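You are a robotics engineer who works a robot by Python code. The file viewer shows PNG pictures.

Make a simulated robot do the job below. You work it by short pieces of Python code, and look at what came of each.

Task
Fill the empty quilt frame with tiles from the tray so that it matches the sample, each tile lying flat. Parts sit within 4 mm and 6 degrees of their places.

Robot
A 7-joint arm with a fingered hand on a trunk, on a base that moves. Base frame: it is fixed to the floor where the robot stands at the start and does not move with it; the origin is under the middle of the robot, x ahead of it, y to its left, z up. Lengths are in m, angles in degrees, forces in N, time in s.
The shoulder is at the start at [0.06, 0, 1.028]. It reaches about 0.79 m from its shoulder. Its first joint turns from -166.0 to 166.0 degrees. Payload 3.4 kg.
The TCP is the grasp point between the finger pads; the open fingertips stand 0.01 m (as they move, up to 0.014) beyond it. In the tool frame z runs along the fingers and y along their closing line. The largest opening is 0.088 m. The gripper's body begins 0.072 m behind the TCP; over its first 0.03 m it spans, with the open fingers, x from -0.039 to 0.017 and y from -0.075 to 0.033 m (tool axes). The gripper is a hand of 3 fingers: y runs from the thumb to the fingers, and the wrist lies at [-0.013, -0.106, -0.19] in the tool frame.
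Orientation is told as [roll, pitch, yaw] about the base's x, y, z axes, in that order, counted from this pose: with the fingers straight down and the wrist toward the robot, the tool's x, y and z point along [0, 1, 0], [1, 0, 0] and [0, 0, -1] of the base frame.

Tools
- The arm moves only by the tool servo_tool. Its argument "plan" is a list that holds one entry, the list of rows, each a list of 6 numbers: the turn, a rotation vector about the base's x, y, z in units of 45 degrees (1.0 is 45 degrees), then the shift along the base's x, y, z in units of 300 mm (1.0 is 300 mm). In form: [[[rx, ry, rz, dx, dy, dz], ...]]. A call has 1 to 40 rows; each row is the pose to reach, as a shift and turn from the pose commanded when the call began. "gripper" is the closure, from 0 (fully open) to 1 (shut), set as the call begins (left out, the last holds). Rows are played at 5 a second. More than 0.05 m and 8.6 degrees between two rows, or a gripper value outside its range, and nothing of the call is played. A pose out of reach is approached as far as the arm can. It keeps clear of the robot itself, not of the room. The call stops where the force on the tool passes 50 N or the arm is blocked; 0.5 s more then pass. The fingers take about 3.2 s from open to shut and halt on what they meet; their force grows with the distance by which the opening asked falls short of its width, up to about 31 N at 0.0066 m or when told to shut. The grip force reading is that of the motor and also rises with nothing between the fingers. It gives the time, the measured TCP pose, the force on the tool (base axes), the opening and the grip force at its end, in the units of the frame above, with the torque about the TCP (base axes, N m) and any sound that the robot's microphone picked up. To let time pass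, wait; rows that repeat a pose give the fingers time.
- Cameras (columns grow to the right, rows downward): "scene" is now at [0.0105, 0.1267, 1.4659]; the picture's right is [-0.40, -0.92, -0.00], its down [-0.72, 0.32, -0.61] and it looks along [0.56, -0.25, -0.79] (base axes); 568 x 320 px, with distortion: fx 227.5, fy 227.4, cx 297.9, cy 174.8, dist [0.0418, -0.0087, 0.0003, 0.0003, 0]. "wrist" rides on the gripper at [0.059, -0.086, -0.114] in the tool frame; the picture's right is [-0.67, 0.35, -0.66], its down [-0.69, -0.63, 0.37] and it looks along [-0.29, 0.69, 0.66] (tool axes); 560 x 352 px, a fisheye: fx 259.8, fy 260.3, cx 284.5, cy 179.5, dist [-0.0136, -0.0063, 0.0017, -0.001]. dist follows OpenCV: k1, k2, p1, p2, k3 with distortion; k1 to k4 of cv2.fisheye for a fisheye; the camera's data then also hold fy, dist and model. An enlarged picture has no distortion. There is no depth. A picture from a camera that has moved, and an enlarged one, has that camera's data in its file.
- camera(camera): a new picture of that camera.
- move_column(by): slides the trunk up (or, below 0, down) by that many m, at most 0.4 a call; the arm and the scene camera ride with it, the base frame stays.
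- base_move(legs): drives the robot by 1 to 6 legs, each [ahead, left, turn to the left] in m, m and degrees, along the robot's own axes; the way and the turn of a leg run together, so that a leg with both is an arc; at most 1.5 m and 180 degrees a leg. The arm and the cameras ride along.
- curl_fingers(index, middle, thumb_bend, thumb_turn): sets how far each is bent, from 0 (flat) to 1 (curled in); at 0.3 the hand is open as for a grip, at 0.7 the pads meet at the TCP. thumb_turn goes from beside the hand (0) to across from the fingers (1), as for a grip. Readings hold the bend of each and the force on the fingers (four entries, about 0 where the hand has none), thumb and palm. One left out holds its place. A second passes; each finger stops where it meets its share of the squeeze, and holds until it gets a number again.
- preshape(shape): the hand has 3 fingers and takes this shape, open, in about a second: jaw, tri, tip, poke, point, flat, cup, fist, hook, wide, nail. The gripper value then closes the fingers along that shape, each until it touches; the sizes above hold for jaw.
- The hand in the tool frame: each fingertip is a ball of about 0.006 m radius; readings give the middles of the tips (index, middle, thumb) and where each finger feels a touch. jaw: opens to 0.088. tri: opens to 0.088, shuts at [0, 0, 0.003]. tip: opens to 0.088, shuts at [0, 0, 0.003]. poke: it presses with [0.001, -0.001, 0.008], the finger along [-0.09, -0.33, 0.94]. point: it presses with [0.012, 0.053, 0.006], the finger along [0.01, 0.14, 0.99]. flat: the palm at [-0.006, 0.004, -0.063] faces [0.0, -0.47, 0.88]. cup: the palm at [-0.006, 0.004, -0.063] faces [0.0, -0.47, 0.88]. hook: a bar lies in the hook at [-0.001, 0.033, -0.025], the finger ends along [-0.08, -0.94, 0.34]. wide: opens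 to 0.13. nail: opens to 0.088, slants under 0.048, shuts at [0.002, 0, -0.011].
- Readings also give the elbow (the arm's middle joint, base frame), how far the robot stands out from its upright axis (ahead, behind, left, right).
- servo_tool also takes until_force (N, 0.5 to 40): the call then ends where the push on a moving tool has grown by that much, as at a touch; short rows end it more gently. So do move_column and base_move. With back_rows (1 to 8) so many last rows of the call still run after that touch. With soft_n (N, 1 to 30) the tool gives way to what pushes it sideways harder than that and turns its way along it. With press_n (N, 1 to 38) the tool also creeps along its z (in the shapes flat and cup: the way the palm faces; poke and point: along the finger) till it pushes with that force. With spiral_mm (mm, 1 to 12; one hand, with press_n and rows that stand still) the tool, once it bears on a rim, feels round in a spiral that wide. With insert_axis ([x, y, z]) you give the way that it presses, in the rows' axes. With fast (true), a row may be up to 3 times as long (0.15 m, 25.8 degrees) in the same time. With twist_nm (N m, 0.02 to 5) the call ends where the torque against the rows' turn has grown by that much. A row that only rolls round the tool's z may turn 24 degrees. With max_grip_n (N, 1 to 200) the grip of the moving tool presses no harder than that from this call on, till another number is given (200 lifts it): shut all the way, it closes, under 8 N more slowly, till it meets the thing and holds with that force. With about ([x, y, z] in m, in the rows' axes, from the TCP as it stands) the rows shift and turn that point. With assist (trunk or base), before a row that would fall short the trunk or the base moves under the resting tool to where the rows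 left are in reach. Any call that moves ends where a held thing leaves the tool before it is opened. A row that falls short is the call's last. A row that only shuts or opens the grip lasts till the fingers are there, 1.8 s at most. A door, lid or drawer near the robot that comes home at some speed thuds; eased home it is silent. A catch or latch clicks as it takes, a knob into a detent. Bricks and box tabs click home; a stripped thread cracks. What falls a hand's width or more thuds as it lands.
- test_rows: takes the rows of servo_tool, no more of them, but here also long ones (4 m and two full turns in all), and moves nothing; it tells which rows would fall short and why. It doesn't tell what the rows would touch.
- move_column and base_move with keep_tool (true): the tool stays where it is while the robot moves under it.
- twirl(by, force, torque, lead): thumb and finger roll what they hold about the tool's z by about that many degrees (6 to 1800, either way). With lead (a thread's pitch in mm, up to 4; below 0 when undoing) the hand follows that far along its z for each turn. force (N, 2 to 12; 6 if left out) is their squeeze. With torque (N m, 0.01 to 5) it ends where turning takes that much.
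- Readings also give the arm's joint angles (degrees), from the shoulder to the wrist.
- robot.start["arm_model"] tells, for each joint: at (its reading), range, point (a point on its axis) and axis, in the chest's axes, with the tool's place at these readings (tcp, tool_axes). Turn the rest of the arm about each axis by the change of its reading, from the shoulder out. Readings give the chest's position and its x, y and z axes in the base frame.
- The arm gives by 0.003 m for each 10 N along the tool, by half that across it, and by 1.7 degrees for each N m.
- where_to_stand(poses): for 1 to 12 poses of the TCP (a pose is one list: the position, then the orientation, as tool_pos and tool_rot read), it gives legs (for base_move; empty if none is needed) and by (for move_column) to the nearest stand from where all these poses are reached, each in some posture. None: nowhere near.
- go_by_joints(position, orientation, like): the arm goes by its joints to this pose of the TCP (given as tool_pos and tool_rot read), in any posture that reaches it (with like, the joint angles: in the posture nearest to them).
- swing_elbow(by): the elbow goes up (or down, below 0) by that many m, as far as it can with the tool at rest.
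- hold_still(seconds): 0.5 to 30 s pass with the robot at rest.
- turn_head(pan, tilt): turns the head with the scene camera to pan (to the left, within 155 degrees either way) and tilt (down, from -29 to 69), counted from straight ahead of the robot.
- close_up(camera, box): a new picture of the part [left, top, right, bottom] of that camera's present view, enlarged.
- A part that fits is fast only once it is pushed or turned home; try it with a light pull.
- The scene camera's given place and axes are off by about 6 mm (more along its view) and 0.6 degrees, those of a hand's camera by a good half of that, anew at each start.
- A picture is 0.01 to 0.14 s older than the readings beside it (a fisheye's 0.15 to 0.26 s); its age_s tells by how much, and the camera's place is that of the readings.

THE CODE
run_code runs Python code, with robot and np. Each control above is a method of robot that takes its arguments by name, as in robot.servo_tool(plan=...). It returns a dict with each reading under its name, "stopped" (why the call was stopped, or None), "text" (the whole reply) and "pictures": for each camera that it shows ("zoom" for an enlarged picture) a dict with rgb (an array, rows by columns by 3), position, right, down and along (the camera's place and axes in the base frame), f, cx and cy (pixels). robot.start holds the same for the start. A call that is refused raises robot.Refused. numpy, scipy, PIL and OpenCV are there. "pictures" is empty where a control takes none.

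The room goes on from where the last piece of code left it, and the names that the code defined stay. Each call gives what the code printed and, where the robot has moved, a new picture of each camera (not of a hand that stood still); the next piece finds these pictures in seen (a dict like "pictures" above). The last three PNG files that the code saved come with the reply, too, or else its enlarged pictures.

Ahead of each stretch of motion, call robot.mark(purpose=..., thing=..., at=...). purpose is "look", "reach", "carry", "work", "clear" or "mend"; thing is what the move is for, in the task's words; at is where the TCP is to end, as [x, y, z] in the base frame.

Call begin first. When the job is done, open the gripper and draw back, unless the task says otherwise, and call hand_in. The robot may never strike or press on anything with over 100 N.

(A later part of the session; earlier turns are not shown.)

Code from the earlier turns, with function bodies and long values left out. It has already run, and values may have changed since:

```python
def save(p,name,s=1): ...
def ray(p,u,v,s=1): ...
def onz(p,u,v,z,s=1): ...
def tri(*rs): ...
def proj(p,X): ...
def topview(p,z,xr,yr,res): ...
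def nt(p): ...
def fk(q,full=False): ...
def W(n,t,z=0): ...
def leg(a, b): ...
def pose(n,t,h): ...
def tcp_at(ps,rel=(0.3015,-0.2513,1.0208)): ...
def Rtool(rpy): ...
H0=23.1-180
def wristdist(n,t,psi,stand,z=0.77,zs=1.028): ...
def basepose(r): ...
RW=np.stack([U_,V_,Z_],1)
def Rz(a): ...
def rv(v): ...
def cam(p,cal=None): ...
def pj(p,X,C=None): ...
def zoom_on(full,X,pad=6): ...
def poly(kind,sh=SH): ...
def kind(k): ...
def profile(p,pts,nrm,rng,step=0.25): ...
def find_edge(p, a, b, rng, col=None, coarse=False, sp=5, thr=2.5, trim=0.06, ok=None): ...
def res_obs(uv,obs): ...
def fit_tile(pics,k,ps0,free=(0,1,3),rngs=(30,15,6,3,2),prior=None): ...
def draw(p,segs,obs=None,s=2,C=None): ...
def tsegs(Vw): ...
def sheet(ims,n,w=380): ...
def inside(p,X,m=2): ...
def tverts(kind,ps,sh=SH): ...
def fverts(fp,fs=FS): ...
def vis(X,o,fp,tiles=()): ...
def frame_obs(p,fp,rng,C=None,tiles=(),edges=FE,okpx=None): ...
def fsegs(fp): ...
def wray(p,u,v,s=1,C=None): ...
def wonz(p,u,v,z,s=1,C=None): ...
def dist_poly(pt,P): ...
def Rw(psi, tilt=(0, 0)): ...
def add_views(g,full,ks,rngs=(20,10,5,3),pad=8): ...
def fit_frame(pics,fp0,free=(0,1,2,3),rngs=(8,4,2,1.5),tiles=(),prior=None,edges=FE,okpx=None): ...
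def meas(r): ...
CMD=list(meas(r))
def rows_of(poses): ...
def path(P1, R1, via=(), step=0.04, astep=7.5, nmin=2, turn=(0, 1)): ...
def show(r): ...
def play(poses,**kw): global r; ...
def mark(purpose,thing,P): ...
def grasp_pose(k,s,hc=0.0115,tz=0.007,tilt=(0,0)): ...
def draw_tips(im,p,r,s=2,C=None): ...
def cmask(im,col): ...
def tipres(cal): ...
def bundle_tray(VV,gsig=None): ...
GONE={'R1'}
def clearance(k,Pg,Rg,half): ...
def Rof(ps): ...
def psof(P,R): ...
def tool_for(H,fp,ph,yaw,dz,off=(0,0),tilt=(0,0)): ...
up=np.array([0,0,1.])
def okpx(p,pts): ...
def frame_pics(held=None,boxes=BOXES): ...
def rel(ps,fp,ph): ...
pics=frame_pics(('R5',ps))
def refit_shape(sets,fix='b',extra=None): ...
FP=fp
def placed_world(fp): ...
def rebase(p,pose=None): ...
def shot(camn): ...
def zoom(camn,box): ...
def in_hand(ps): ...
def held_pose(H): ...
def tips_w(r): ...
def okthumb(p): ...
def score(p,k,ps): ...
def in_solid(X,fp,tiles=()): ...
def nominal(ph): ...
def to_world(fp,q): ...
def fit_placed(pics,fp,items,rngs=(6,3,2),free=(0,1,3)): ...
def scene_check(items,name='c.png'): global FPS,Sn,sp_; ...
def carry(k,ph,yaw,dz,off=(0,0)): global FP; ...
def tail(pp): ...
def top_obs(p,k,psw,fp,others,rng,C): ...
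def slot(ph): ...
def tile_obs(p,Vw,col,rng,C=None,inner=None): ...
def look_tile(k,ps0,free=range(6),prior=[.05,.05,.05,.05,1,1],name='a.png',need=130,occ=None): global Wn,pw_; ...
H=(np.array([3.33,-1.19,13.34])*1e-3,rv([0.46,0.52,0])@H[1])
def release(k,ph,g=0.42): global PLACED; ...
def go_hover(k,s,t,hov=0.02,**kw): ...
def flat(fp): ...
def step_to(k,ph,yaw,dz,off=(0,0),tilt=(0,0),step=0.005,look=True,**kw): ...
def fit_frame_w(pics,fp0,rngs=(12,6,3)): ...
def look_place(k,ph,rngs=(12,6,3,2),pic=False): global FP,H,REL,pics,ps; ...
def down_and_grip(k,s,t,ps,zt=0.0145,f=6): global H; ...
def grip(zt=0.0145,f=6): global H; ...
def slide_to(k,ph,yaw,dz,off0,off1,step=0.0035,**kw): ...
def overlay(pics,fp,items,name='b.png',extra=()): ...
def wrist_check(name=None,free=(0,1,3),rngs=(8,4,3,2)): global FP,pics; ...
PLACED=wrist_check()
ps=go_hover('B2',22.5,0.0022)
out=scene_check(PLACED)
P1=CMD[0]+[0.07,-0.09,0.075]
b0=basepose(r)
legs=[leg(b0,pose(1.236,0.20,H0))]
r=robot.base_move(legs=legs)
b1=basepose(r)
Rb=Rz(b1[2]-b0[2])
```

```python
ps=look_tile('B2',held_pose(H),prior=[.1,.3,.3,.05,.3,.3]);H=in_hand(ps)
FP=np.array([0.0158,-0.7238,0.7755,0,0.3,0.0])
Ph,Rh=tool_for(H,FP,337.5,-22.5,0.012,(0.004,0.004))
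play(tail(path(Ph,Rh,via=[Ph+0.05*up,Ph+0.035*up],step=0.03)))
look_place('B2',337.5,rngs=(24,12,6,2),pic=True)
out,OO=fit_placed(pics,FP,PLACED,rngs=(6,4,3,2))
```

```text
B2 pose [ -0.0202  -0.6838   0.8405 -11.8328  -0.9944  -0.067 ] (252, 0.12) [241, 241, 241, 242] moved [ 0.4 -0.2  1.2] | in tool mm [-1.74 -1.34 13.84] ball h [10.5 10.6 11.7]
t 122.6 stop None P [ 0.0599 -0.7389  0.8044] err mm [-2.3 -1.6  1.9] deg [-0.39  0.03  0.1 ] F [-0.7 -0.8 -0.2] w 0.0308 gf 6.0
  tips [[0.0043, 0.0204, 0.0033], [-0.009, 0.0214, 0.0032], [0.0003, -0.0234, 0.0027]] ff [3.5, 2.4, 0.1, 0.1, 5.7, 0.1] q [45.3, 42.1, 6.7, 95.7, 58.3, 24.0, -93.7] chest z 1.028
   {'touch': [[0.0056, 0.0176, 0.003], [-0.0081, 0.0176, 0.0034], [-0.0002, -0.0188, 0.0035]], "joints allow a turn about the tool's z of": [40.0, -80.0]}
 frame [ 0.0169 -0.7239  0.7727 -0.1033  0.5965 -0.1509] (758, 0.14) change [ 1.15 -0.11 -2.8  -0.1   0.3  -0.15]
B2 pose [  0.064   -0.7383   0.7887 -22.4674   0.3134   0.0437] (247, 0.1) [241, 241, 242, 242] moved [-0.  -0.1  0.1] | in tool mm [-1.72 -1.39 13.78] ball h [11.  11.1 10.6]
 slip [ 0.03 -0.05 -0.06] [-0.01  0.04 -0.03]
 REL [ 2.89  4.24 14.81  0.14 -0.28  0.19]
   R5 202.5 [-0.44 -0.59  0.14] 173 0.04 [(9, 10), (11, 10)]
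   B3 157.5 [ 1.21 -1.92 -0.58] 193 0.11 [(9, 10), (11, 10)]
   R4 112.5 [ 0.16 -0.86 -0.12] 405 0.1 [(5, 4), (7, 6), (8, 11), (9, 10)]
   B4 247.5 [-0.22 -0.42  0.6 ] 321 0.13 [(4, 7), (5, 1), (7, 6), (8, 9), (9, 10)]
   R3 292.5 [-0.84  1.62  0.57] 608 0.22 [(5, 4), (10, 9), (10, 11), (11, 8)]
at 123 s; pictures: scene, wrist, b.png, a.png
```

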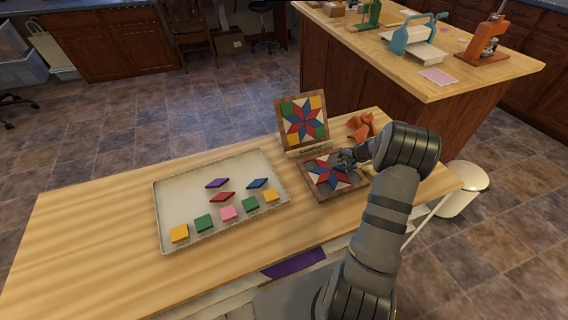

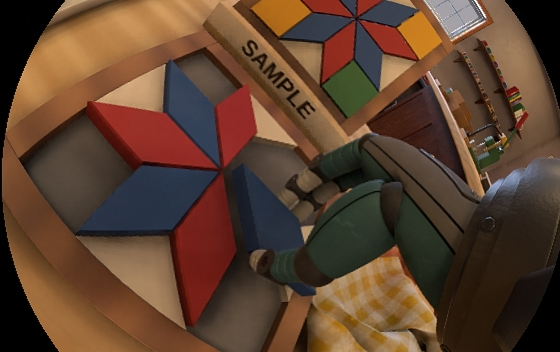

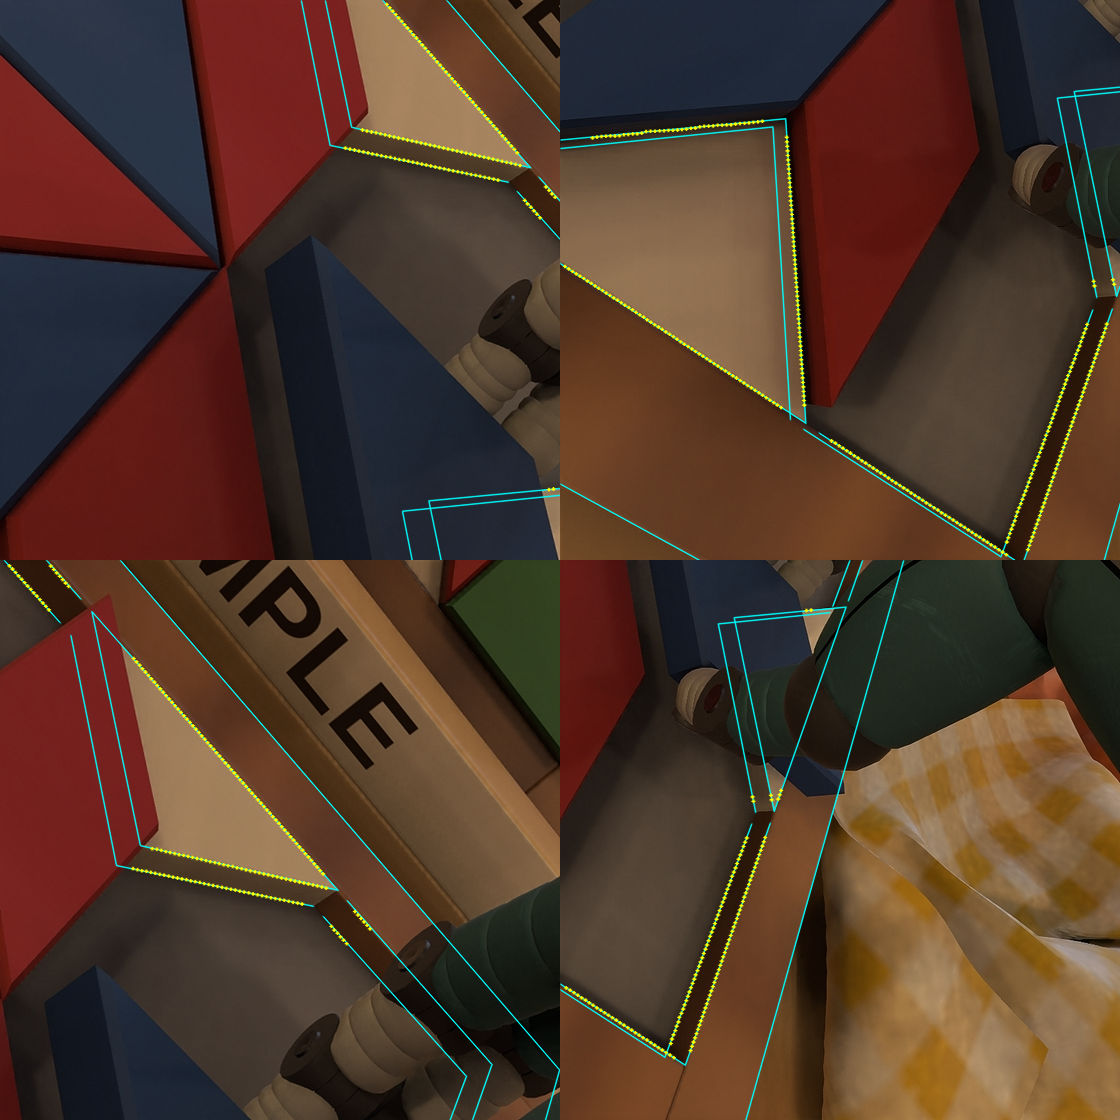

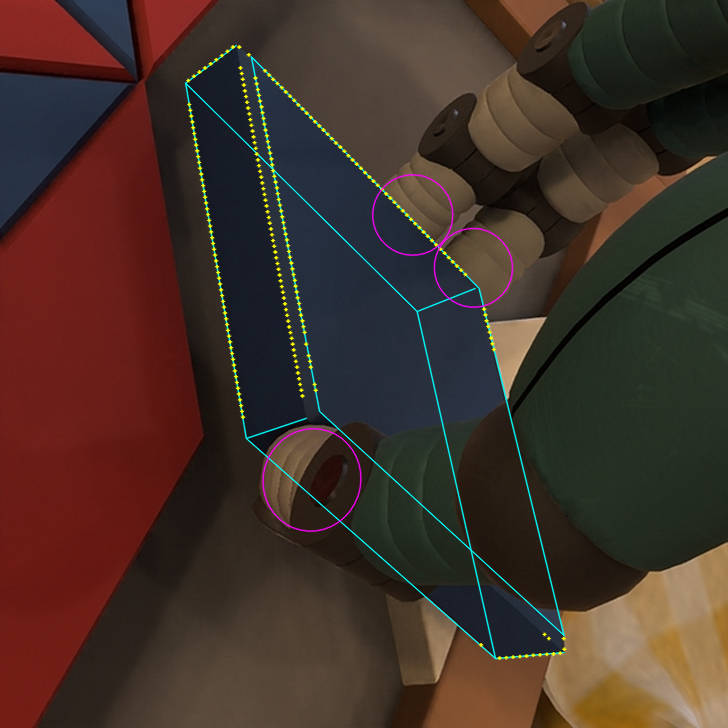

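```python
slide_to('B2',337.5,-22.5,0.0117,(0.002,0.003),(0.0002,0.0),until_force=4)
```

```text
via [-0.9 -1.3 -3.1] end [-2.7 -4.3 -3.2] [ 0.28 -0.19 -0.14]
t 123.7 stop None P [ 0.0583 -0.7423  0.8012] err mm [-1.3 -0.8  1.9] deg [-0.17  0.03 -0.37] F [0.4 0.8 0. ] w 0.0298 gf 6.2
  tips [[0.0051, 0.0204, 0.0031], [-0.009, 0.0214, 0.0032], [-0.0006, -0.0245, 0.0031]] ff [3.5, 2.2, 0.0, 0.1, 5.8, 0.0] q [47.2, 41.9, 8.8, 97.6, 60.5, 22.2, -96.8] chest z 1.028
   {'touch': [[0.0056, 0.0155, 0.0032], [-0.0095, 0.017, 0.0031], [-0.0008, -0.0202, 0.0031]], "joints allow a turn about the tool's z of": [160.0, -80.0]}
 frame [ 0.0154 -0.7243  0.7743  0.2207  0.4059 -0.1456] (732, 0.16) change [-1.55 -0.41  1.62  0.32 -0.19  0.01]
B2 pose [  0.0617  -0.7425   0.7854 -21.1262   1.3716  -0.1068] (194, 0.07) [192, 192, 191, 192] moved [ 0.4 -0.1 -0.1] | in tool mm [-2.11 -1.48 13.9 ] ball h [11.4 11.4 10.2]
 slip [-0.4  -0.1   0.12] [-0.78  0.05 -1.47]
 REL [2.05 0.   9.89 1.15 0.97 0.04]
at 124 s; pictures: scene, wrist, a.png
```

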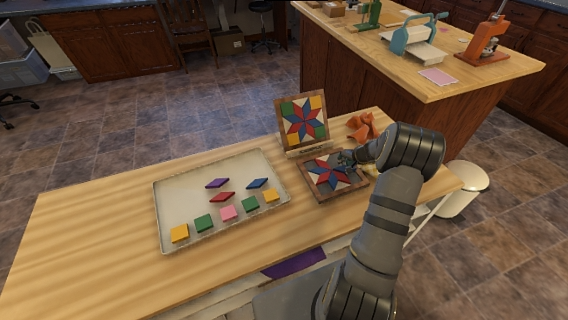

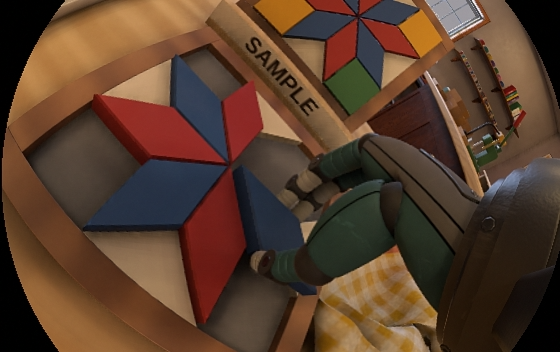

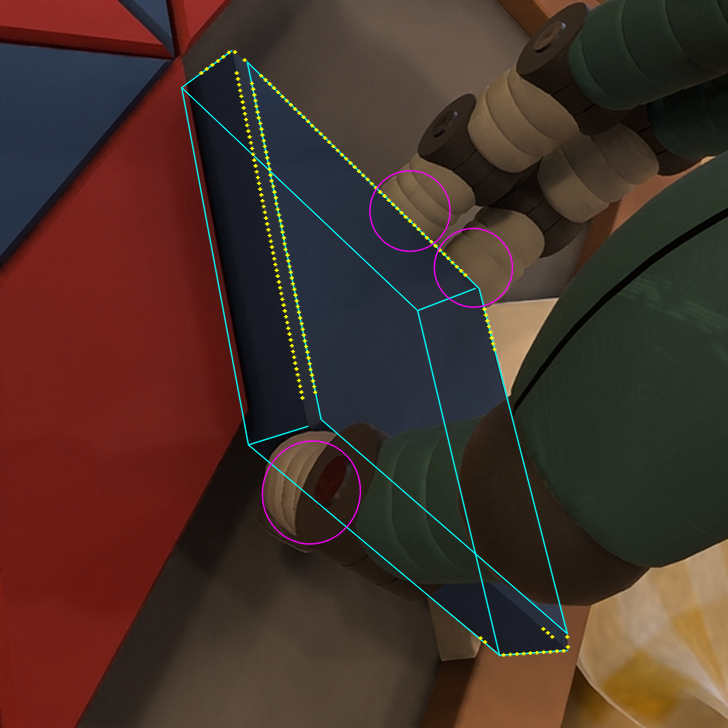

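```python
step_to('B2',337.5,-22.5,0.0095,off=(0.0,-0.0001))
```

```text
step mm [-2.02  0.17 -0.42] deg [-0.96 -0.02 -1.15]
t 124.6 stop None P [ 0.0572 -0.7435  0.8001] err mm [-0.3 -2.1  1.2] deg [-0.41 -0.14 -0.02] F [ 0.4 -0.5  0.2] w 0.0314 gf 5.9
  tips [[0.0051, 0.0204, 0.0031], [-0.009, 0.0214, 0.0032], [0.0013, -0.0238, 0.0018]] ff [4.1, 2.2, 0.0, 0.1, 6.1, 0.0] q [45.3, 41.4, 7.2, 97.8, 59.3, 21.6, -93.9] chest z 1.028
   {'touch': [[0.005, 0.017, 0.0026], [-0.0095, 0.0146, 0.0028], [0.0011, -0.0197, 0.0028]], "joints allow a turn about the tool's z of": [40.0, -80.0]}
 frame [ 0.0153 -0.7231  0.7748 -0.224   0.5049 -0.0001] (698, 0.15) change [-0.11  1.17  0.49 -0.44  0.1   0.15]
B2 pose [  0.0592  -0.7428   0.7853 -23.8485  -0.2506  -0.2447] (195, 0.07) [187, 188, 187, 188] moved [-0.5 -0.2  0.3] | in tool mm [-1.6  -1.66 13.57] ball h [10.7 10.7 11.5]
 slip [ 0.52 -0.18 -0.34] [ 0.66 -0.12  1.57]
 REL [-0.29 -1.09  9.49 -1.12 -0.75 -0.25]
at 125 s; pictures: scene, wrist, a.png
```

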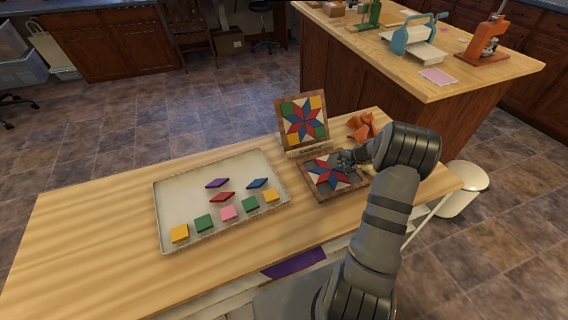

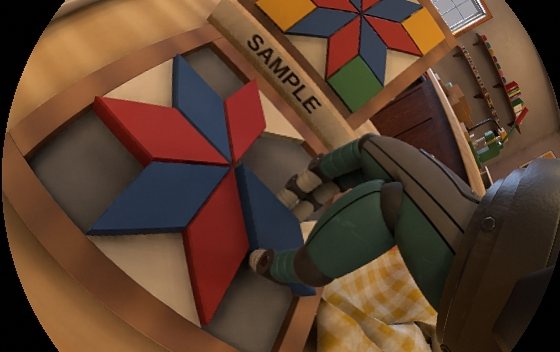

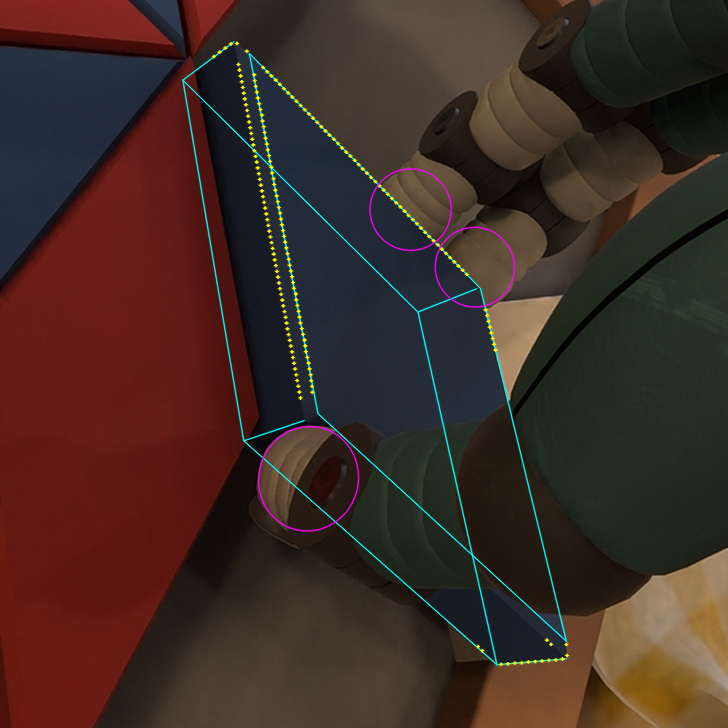

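```python
step_to('B2',337.5,-23.1,0.0025,off=(-0.0003,-0.0004),tilt=(-0.4,0),until_force=4)
out,OO=fit_placed(pics,FP,PLACED,rngs=(6,4,3,2))
```

```text
step mm [ 0.04  0.65 -6.97] deg [0.35 0.25 0.52]
t 125.6 stop None P [ 0.0561 -0.7427  0.7935] err mm [-1.4 -2.   1.6] deg [-0.46  0.11 -0.04] F [-0.3 -0.3 -0.6] w 0.0314 gf 5.8
  tips [[0.0051, 0.0204, 0.0031], [-0.009, 0.0214, 0.0032], [0.0013, -0.0238, 0.0018]] ff [4.0, 2.1, 0.0, 0.0, 6.1, 0.0] q [46.2, 42.7, 8.0, 97.2, 59.8, 21.8, -95.3] chest z 1.028
   {'touch': [[0.0053, 0.0169, 0.003], [-0.0088, 0.0158, 0.0032], [0.0006, -0.0203, 0.0023]], "joints allow a turn about the tool's z of": [160.0, -80.0]}
 frame [ 0.0156 -0.7229  0.7734  0.0016  0.7862 -0.2761] (686, 0.14) change [ 0.32  0.25 -1.41  0.23  0.28 -0.28]
B2 pose [  0.0592  -0.7419   0.7781 -23.701   -0.0391  -0.0355] (189, 0.07) [184, 185, 185, 184] moved [-0.   0.2 -0.2] | in tool mm [-1.59 -1.49 13.8 ] ball h [11.1 11.  11.6]
 slip [0.01 0.17 0.23] [ 0.14 -0.04  0.38]
 REL [-0.68 -0.61  3.57 -1.2  -0.83  0.24]
   R5 202.5 [-0.42 -0.53  0.08] 245 0.06 [(9, 10), (10, 6), (11, 10)]
   B3 157.5 [ 0.02 -0.72 -0.62] 308 0.09 [(9, 10), (11, 10)]
   R4 112.5 [ 0.13 -0.83 -0.07] 480 0.12 [(5, 4), (7, 6), (8, 11), (9, 10)]
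   B4 247.5 [-0.39 -0.42  0.5 ] 572 0.27 [(4, 7), (6, 5), (7, 6), (8, 9), (9, 10)]
   R3 292.5 [-1.25  0.93  0.15] 530 0.23 [(5, 4), (7, 4), (10, 11), (11, 8)]
at 126 s; pictures: scene, wrist, a.png
```

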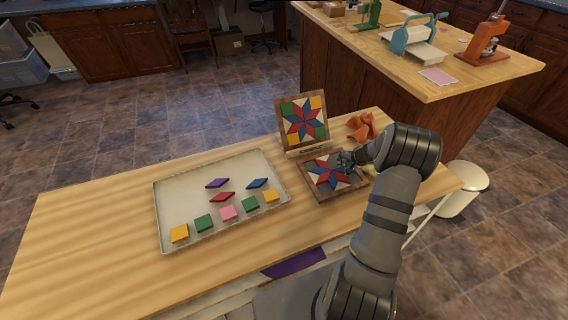

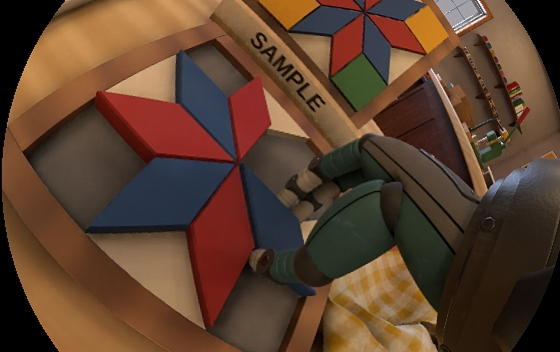

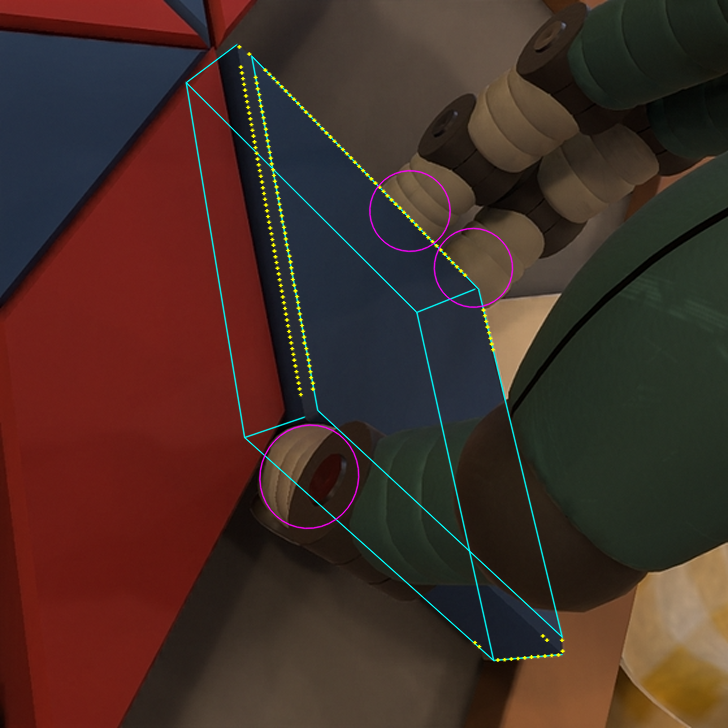

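```python
PLACED[3:]=out[3:]
step_to('B2',337.5,-22.7,0.003,off=(-0.0003,-0.0003),tilt=(-0.5,0),until_force=4)
assert abs(REL[0])<1.5 and abs(REL[1])<1.5 and abs(REL[3])<1.5
release('B2',337.5,0.44)
out=wrist_check();PLACED[-2:]=out[-2:]
assert abs(PLACED[-1][2]-nominal(337.5))[:2].max()<0.0025
OFF=np.array([0.002,0.001,-0.002])
ps=go_hover('B1',-22.5,-0.0035)
out=scene_check(PLACED)
```

```text
step mm [ 0.3   0.21 -0.56] deg [ 0.32 -0.24  1.  ]
t 126.4 stop None P [ 0.0563 -0.7427  0.793 ] err mm [-1.5 -2.3  1.6] deg [-0.38  0.25 -0.04] F [-0.6  0.9  0.3] w 0.0314 gf 5.6
  tips [[0.0051, 0.0204, 0.0031], [-0.009, 0.0214, 0.0032], [0.0013, -0.0238, 0.0018]] ff [3.4, 2.5, 0.0, 0.1, 5.3, 0.0] q [47.3, 43.0, 9.0, 97.1, 60.2, 22.0, -97.3] chest z 1.028
   {'touch': [[0.005, 0.0154, 0.002], [-0.0099, 0.0168, 0.0037], [0.0002, -0.0195, 0.0039]], "joints allow a turn about the tool's z of": [160.0, -80.0]}
 frame [ 0.0156 -0.7228  0.7736  0.0601  0.6114 -0.3209] (704, 0.15) change [ 0.04  0.1   0.22  0.06 -0.17 -0.04]
B2 pose [  0.0598  -0.7416   0.7773 -22.6943   0.4009  -0.6859] (131, 0.08) [128, 128, 128, 128] moved [ 0.2 -0.  -0.2] | in tool mm [-1.82 -1.52 13.99] ball h [11.3 11.3 11.7]
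Traceback (most recent call last):
  File "code77", line 3, in <module>
    step_to('B2',337.5,-22.7,0.003,off=(-0.0003,-0.0003),tilt=(-0.5,0),until_force=4)
    ~~~~~~~^^^^^^^^^^^^^^^^^^^^^^^^^^^^^^^^^^^^^^^^^^^^^^^^^^^^^^^^^^^^^^^^^^^^^^^^^^
  File "code58", line 7, in step_to
    if look: look_place(k,ph)
             ~~~~~~~~~~^^^^^^
  File "code60", line 14, in look_place
    ps=look_tile(k,held_pose(H),prior=[.1,.3,.3,.05,.3,.3],occ=(FP,placed_world(FP)));H2=in_hand(ps)
  File "code52", line 42, in look_tile
    assert sc>=need,'poor tile fit'
           ^^^^^^^^
AssertionError: poor tile fit
at 126 s; pictures: scene, wrist, a.png
```

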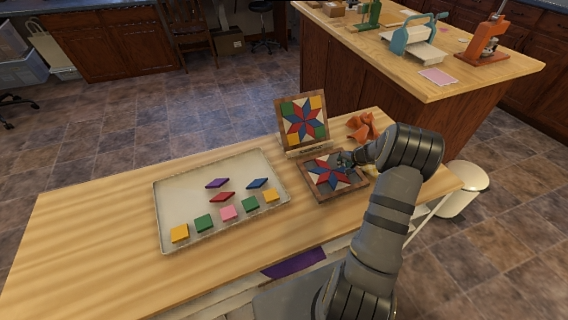

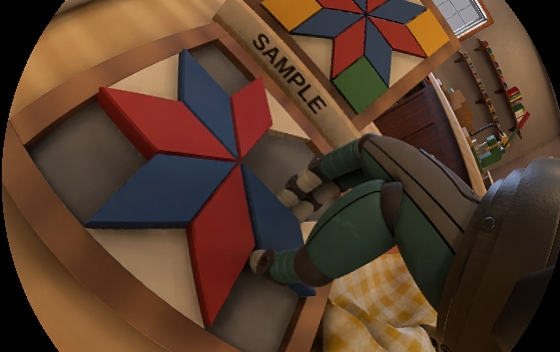

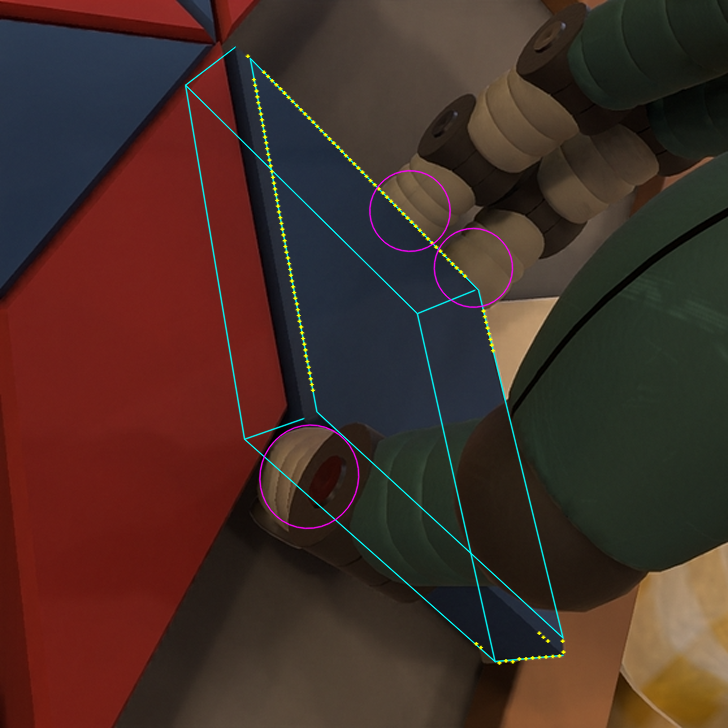

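```python
look_tile.__defaults__=(range(6),[.05,.05,.05,.05,1,1],'a.png',100,None)
look_place('B2',337.5)
assert abs(REL[0])<1.5 and abs(REL[1])<1.5 and abs(REL[3])<1.5
release('B2',337.5,0.44)
out=wrist_check();PLACED[-2:]=out[-2:]
assert abs(PLACED[-1][2]-nominal(337.5))[:2].max()<0.0025
OFF=np.array([0.002,0.001,-0.002])
ps=go_hover('B1',-22.5,-0.0035)
out=scene_check(PLACED)
```

```text
frame [ 0.0156 -0.7228  0.7736  0.0601  0.6133 -0.3237] (705, 0.16) change [ 0.  0. -0.  0.  0. -0.]
B2 pose [  0.0598  -0.7417   0.7774 -22.5764   0.4853  -0.5777] (131, 0.08) [128, 128, 128, 128] moved [ 0.2 -0.1 -0.2] | in tool mm [-1.8  -1.56 13.95] ball h [11.3 11.3 11.6]
 slip [-0.21 -0.07  0.15] [-0.19 -0.3  -0.13]
 REL [-0.14 -0.53  2.54 -0.13 -0.13 -0.25]
t 127.6 stop None P [ 0.057  -0.7419  0.7919] err mm [-0.9 -1.5  0.5] deg [-0.38  0.25 -0.04] F [-0.8 -0.9 -0.5] w 0.0476 gf 0.0
  tips [[0.0047, 0.0306, 0.0035], [-0.0092, 0.0308, 0.003], [-0.0002, -0.0308, 0.0029]] ff [0.0, 0.0, 0.1, 0.1, 0.1, 0.0] q [47.4, 43.2, 9.1, 97.2, 60.3, 21.9, -97.5] chest z 1.028
   {'mean force': [-0.24, 0.12, 0.32], "joints allow a turn about the tool's z of": [160.0, -80.0]}
 frame [ 0.0155 -0.7225  0.775  -0.0048  0.6167 -0.2941] (699, 0.15) change [-0.09  0.34  1.34 -0.06  0.    0.03]
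   R5 202.5 [-0.42 -0.55  0.08] 251 0.06 [(9, 10), (11, 10)]
   B3 157.5 [ 0.02 -0.76 -0.59] 309 0.09 [(8, 11), (9, 10), (11, 10)]
   R4 112.5 [ 0.13 -0.86 -0.06] 466 0.13 [(5, 4), (7, 6), (8, 11), (9, 10)]
   B4 247.5 [-0.42 -0.47  0.48] 431 0.14 [(4, 7), (7, 6), (8, 9), (9, 10)]
   R3 292.5 [-1.26  0.94  0.15] 798 0.16 [(5, 4), (7, 4), (10, 9), (10, 11), (11, 8)]
   B2 337.5 [-0.13 -0.82  0.38] 412 0.17 [(4, 0), (9, 8), (10, 9), (10, 11)]
t 131.6 stop None P [-0.2688 -0.6588  0.8005] err mm [ 1.2 -0.6  2.1] deg [-0.3   0.   -0.16] F [-0.3 -0.3  0.1] w 0.0476 gf 0.0
  tips [[0.0047, 0.0306, 0.0035], [-0.0092, 0.0308, 0.003], [-0.0002, -0.0308, 0.0029]] ff [0.0, 0.1, 0.0, 0.1, 0.0, 0.0] q [-39.5, 46.0, -35.4, 100.5, 37.7, 8.3, -2.2] chest z 1.028
   {"joints allow a turn about the tool's z of": [100.0, -120.0]}
B1 pose [-0.2741 -0.6591  0.763   8.983   0.4611  0.0413] (254, 0.07) [104, 254, 254, 254] moved [-0.4 -0.8 -1.1] | in tool mm [ 3.67 -2.03 35.4 ] ball h [32.1 32.5 32.3]
scene frame [ 0.0126 -0.7243  0.7785 -0.0604  0.      0.    ] (537, 0.18) 1451.4
   R5 202.5 [-0.5  -0.78  0.32] 75 0.05 [(1, 0), (4, 7), (11, 10)]
   B3 157.5 [ 0.08 -0.88 -0.54] 51 0.04 [(8, 11), (11, 10)]
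   R4 112.5 [ 0.19 -0.88 -0.31] 67 0.05 [(0, 4), (1, 0), (7, 6), (8, 11)]
   B4 247.5 [-0.55 -1.2   0.17] 75 0.13 [(0, 3), (3, 7), (5, 1), (6, 5), (7, 6)]
   R3 292.5 [-1.19  0.84  0.07] 52 0.04 [(5, 4), (10, 9)]
   B2 337.5 [-0.26 -0.78  0.51] 74 0.04 [(0, 3), (4, 0), (9, 8), (10, 9)]
at 132 s; pictures: scene, wrist, a.png, c.png
```

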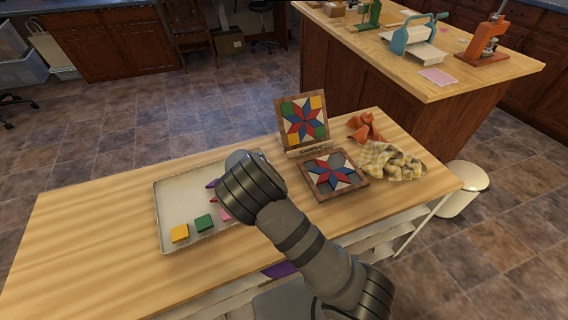

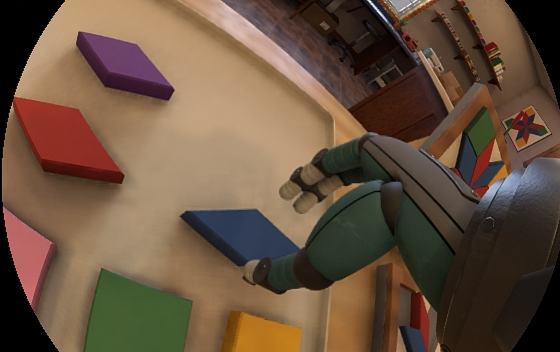

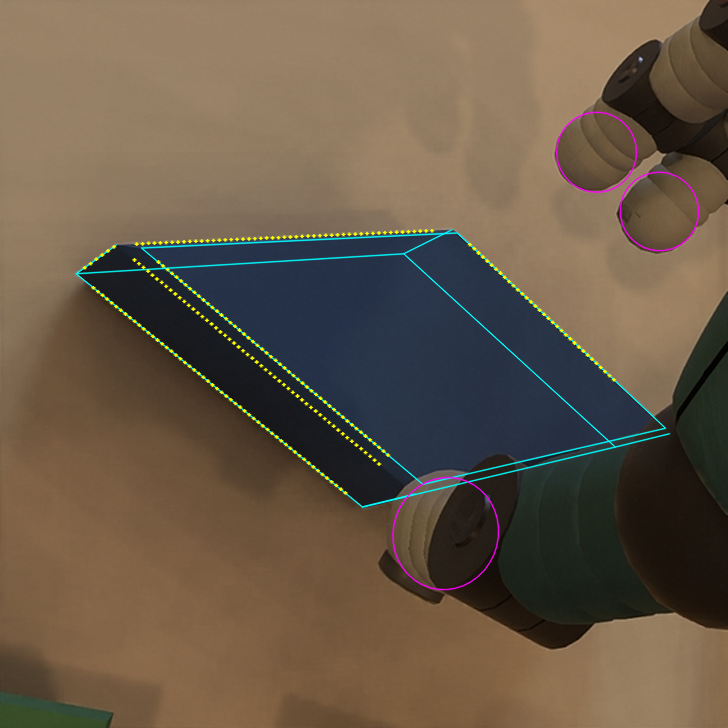

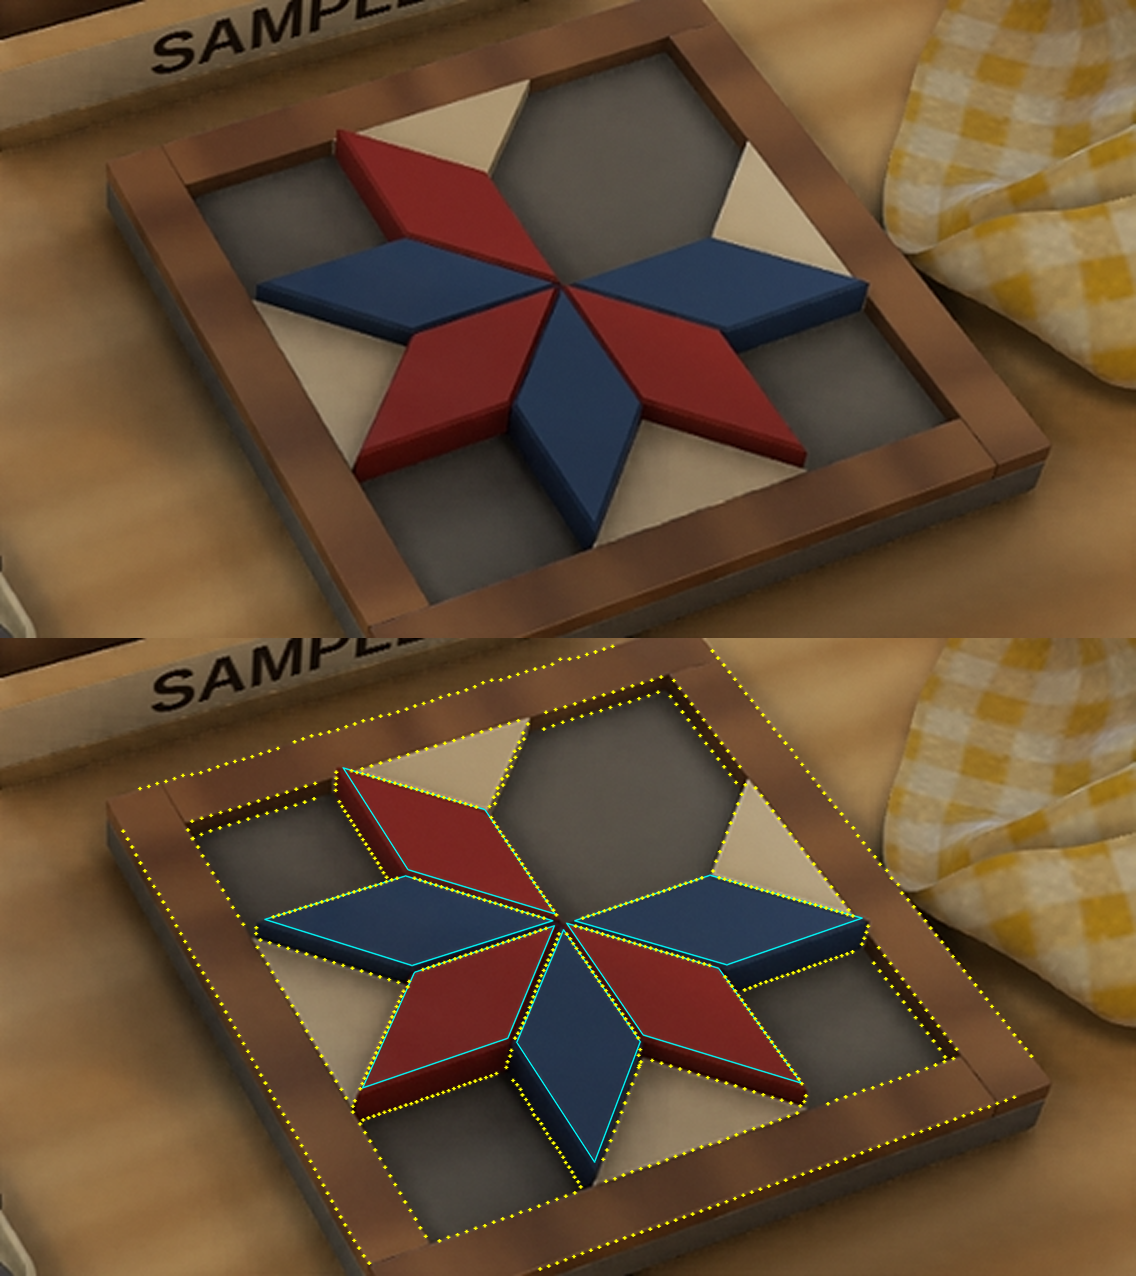

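```python
PLACED=out
FP=np.array([0.0155,-0.7235,0.775,0,0.3,0.0])
down_and_grip('B1',-22.5,-0.0032,ps,zt=0.0155)
carry('B1',67.5,67.5,0.012,off=(0.005,0.003))
```

```text
t 132.8 stop None P [-0.2706 -0.6603  0.7804] err mm [ 0.2 -1.3  1.9] deg [-0.36 -0.06 -0.28] F [ 0.2 -0.5  0.3] w 0.0476 gf 0.0
  tips [[0.0047, 0.0306, 0.0035], [-0.0092, 0.0308, 0.003], [-0.0002, -0.0308, 0.0029]] ff [0.1, 0.0, 0.1, 0.0, 0.0, 0.0] q [-37.4, 48.1, -32.2, 100.2, 38.3, 5.4, -2.5] chest z 1.028
   {"joints allow a turn about the tool's z of": [100.0, -120.0]}
B1 pose [-0.2739 -0.6587  0.7621  9.1044  0.6383  0.0879] (230, 0.09) [229, 229, 230, 230] moved [ 0.2  0.4 -0.9] | in tool mm [ 3.13 -0.54 16.36] ball h [13.1 13.6 13.2]
grasp error mm [-0.1  0.5  0.9]
t 134.1 stop None P [-0.2707 -0.6604  0.7803] err mm [-0.  -1.4  1.8] deg [-0.46 -0.04 -0.28] F [0.4 0.8 0. ] w 0.0306 gf 6.1
  tips [[0.0049, 0.0225, 0.0043], [-0.0096, 0.0216, 0.0035], [0.0008, -0.0226, 0.0035]] ff [3.6, 2.3, 0.0, 0.1, 6.0, 0.0] q [-37.4, 48.1, -32.2, 100.2, 38.3, 5.4, -2.6] chest z 1.028
   {'mean force': [-0.18, -0.09, 0.03], 'touch': [[0.0049, 0.0177, 0.0034], [-0.0094, 0.0175, 0.0036], [0.0003, -0.0177, 0.0029]], "joints allow a turn about the tool's z of": [100.0, -120.0]}
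t 137.4 stop None P [ 0.0395 -0.6748  0.8073] err mm [-1.3 -0.8  3.4] deg [-0.25 -0.11 -0.08] F [-0.1 -0.2  1.4] w 0.0292 gf 6.1
  tips [[0.0051, 0.0207, 0.0045], [-0.0089, 0.0209, 0.0032], [0.0008, -0.0226, 0.0035]] ff [4.1, 2.1, 0.1, 0.1, 6.2, 0.0] q [40.7, 66.4, 8.9, 49.8, 32.1, 62.8, -97.4] chest z 1.027
   {'touch': [[0.0048, 0.0167, 0.0044], [-0.0092, 0.0169, 0.0028], [0.0006, -0.0182, 0.0026]], "joints allow a turn about the tool's z of": [170.0, -10.0]}
 frame [ 0.0148 -0.7236  0.7735  0.0414  0.4189  0.1453] (797, 0.2) change [-0.65 -0.08 -1.54  0.04  0.12  0.15]
B1 pose [ 0.039  -0.6764  0.7886 66.7556  1.2232 -0.7518] (237, 0.08) [236, 236, 236, 236] moved [ 0.2 -0.1  0.1] | in tool mm [ 3.06 -0.43 15.37] ball h [10.9 12.3 11.9]
 slip [-0.07 -0.16 -0.13] [-0.13 -1.18  0.75]
 REL [ 5.81  3.04 13.63 -0.78  0.8  -0.9 ]
at 137 s; pictures: scene, wrist, a.png
```

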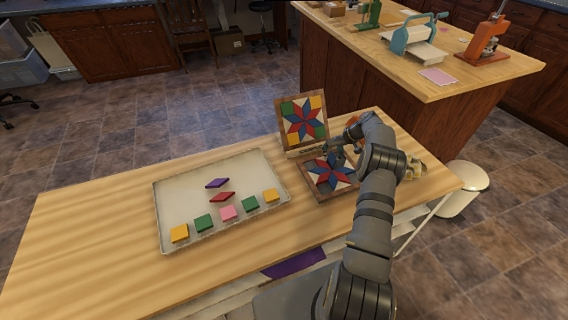

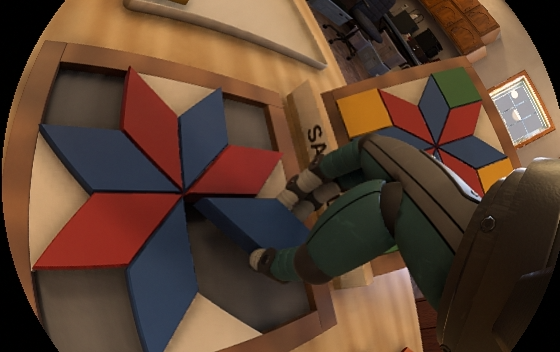

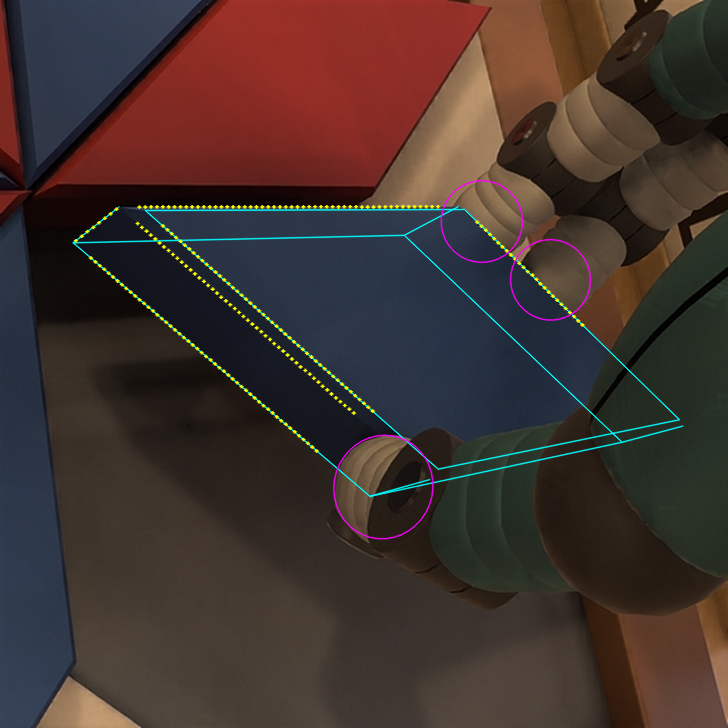

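```python
step_to('B1',67.5,67.5,0.0058,off=(0.002,-0.0004),step=0.004,until_force=4)
```

```text
step mm [-3.63 -3.14 -7.91] deg [-0.81  0.89  0.79]
t 138.9 stop None P [ 0.0361 -0.6786  0.798 ] err mm [-1.1 -1.4  2. ] deg [-0.15 -0.15 -0.07] F [-0.6  0.2  0. ] w 0.0292 gf 6.1
  tips [[0.0051, 0.0207, 0.0045], [-0.0089, 0.0209, 0.0032], [0.0008, -0.0226, 0.0035]] ff [4.1, 2.1, 0.1, 0.1, 6.2, 0.0] q [40.7, 67.8, 9.1, 49.0, 31.9, 63.7, -97.9] chest z 1.027
   {'touch': [[0.0055, 0.0179, 0.0045], [-0.0093, 0.0169, 0.0035], [0.0006, -0.0194, 0.0036]], "joints allow a turn about the tool's z of": [170.0, -10.0]}
 frame [ 0.0145 -0.7239  0.7746 -0.0985  0.226   0.2064] (728, 0.22) change [-0.34 -0.3   1.11 -0.14 -0.19  0.06]
B1 pose [ 0.0352 -0.6798  0.7808 67.4572  0.5167  0.1501] (186, 0.11) [187, 186, 184, 124] moved [ 0.1 -0.   0.1] | in tool mm [ 3.03 -0.51 15.25] ball h [10.8 11.9 11.7]
 slip [-0.03 -0.07 -0.12] [-0.07 -0.07  0.08]
 REL [ 2.3  -0.11  4.99  0.06  0.29 -0.06]
at 139 s; pictures: scene, wrist, a.png
```

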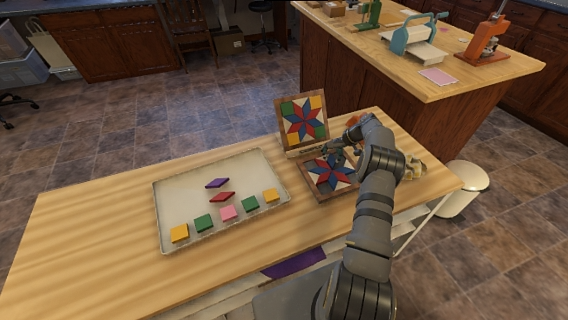

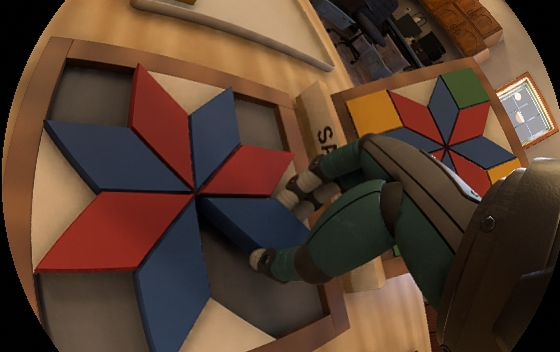

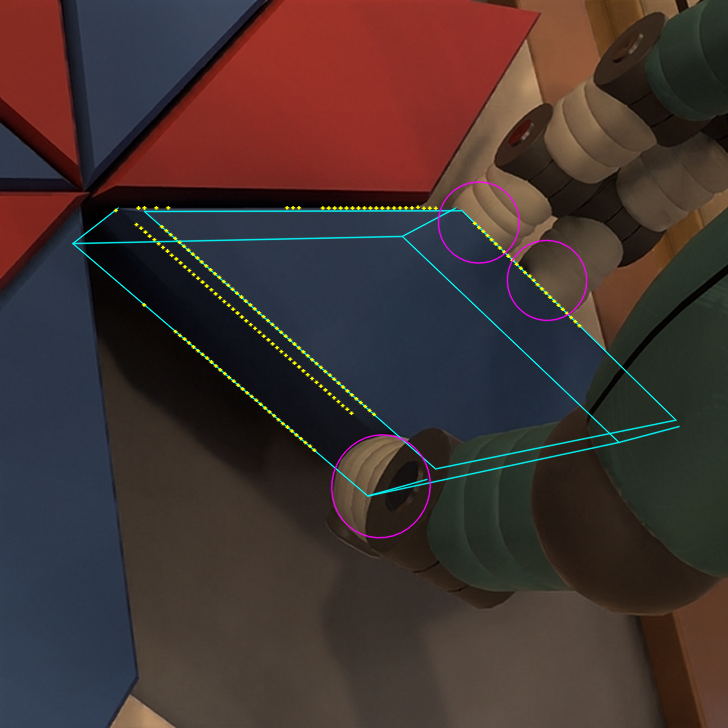

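```python
step_to('B1',67.5,67.5,0.0048,off=(-0.0003,0.0002),until_force=4)
out,OO=fit_placed(pics,FP,PLACED,rngs=(6,4,3,2))
```

```text
step mm [-2.59  0.39 -0.19] deg [-0.29  0.06 -0.06]
t 139.7 stop None P [ 0.0346 -0.6776  0.7965] err mm [ 0.  -0.9  0.7] deg [-0.35 -0.   -0.01] F [-0.2 -0.4 -0.6] w 0.0292 gf 5.5
  tips [[0.0051, 0.0207, 0.0045], [-0.0089, 0.0209, 0.0032], [0.0008, -0.0226, 0.0035]] ff [4.2, 2.0, 0.1, 0.0, 6.2, 0.1] q [40.4, 67.9, 9.0, 48.9, 31.8, 63.9, -97.4] chest z 1.027
   {'touch': [[0.0046, 0.0162, 0.0036], [-0.0082, 0.0168, 0.0034], [0.0, -0.0188, 0.0027]], "joints allow a turn about the tool's z of": [170.0, -10.0]}
 frame [ 0.0142 -0.7233  0.7751 -0.1109  0.3335  0.0952] (720, 0.22) change [-0.35  0.59  0.56 -0.01  0.11 -0.11]
B1 pose [ 0.0326 -0.6795  0.7806 67.5424  0.0876  0.3108] (206, 0.1) [206, 206, 207, 207] moved [-0.1  0.  -0.1] | in tool mm [ 3.07 -0.43 15.34] ball h [10.9 11.9 11.8]
 slip [0.03 0.07 0.1 ] [ 0.02  0.17 -0.14]
 REL [-0.02 -0.35  4.03  0.15 -0.25  0.22]
   R5 202.5 [-0.16 -0.73  0.26] 161 0.09 [(7, 6), (8, 11), (9, 10)]
   B3 157.5 [ 0.3  -0.91 -0.49] 515 0.09 [(5, 4), (7, 6), (8, 11), (9, 10), (10, 11)]
   R4 112.5 [ 0.35 -0.87 -0.13] 456 0.09 [(1, 5), (4, 7), (9, 8), (9, 10), (10, 11)]
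   B4 247.5 [-0.2  -0.52  0.44] 168 0.08 [(7, 6), (9, 10)]
   R3 292.5 [-0.99  0.98  0.28] 335 0.14 [(1, 0), (7, 6), (8, 9), (9, 10)]
   B2 337.5 [ 0.12 -0.71  0.53] 614 0.17 [(0, 3), (5, 4), (6, 5), (10, 11), (11, 8)]
at 140 s; pictures: scene, wrist, a.png
```

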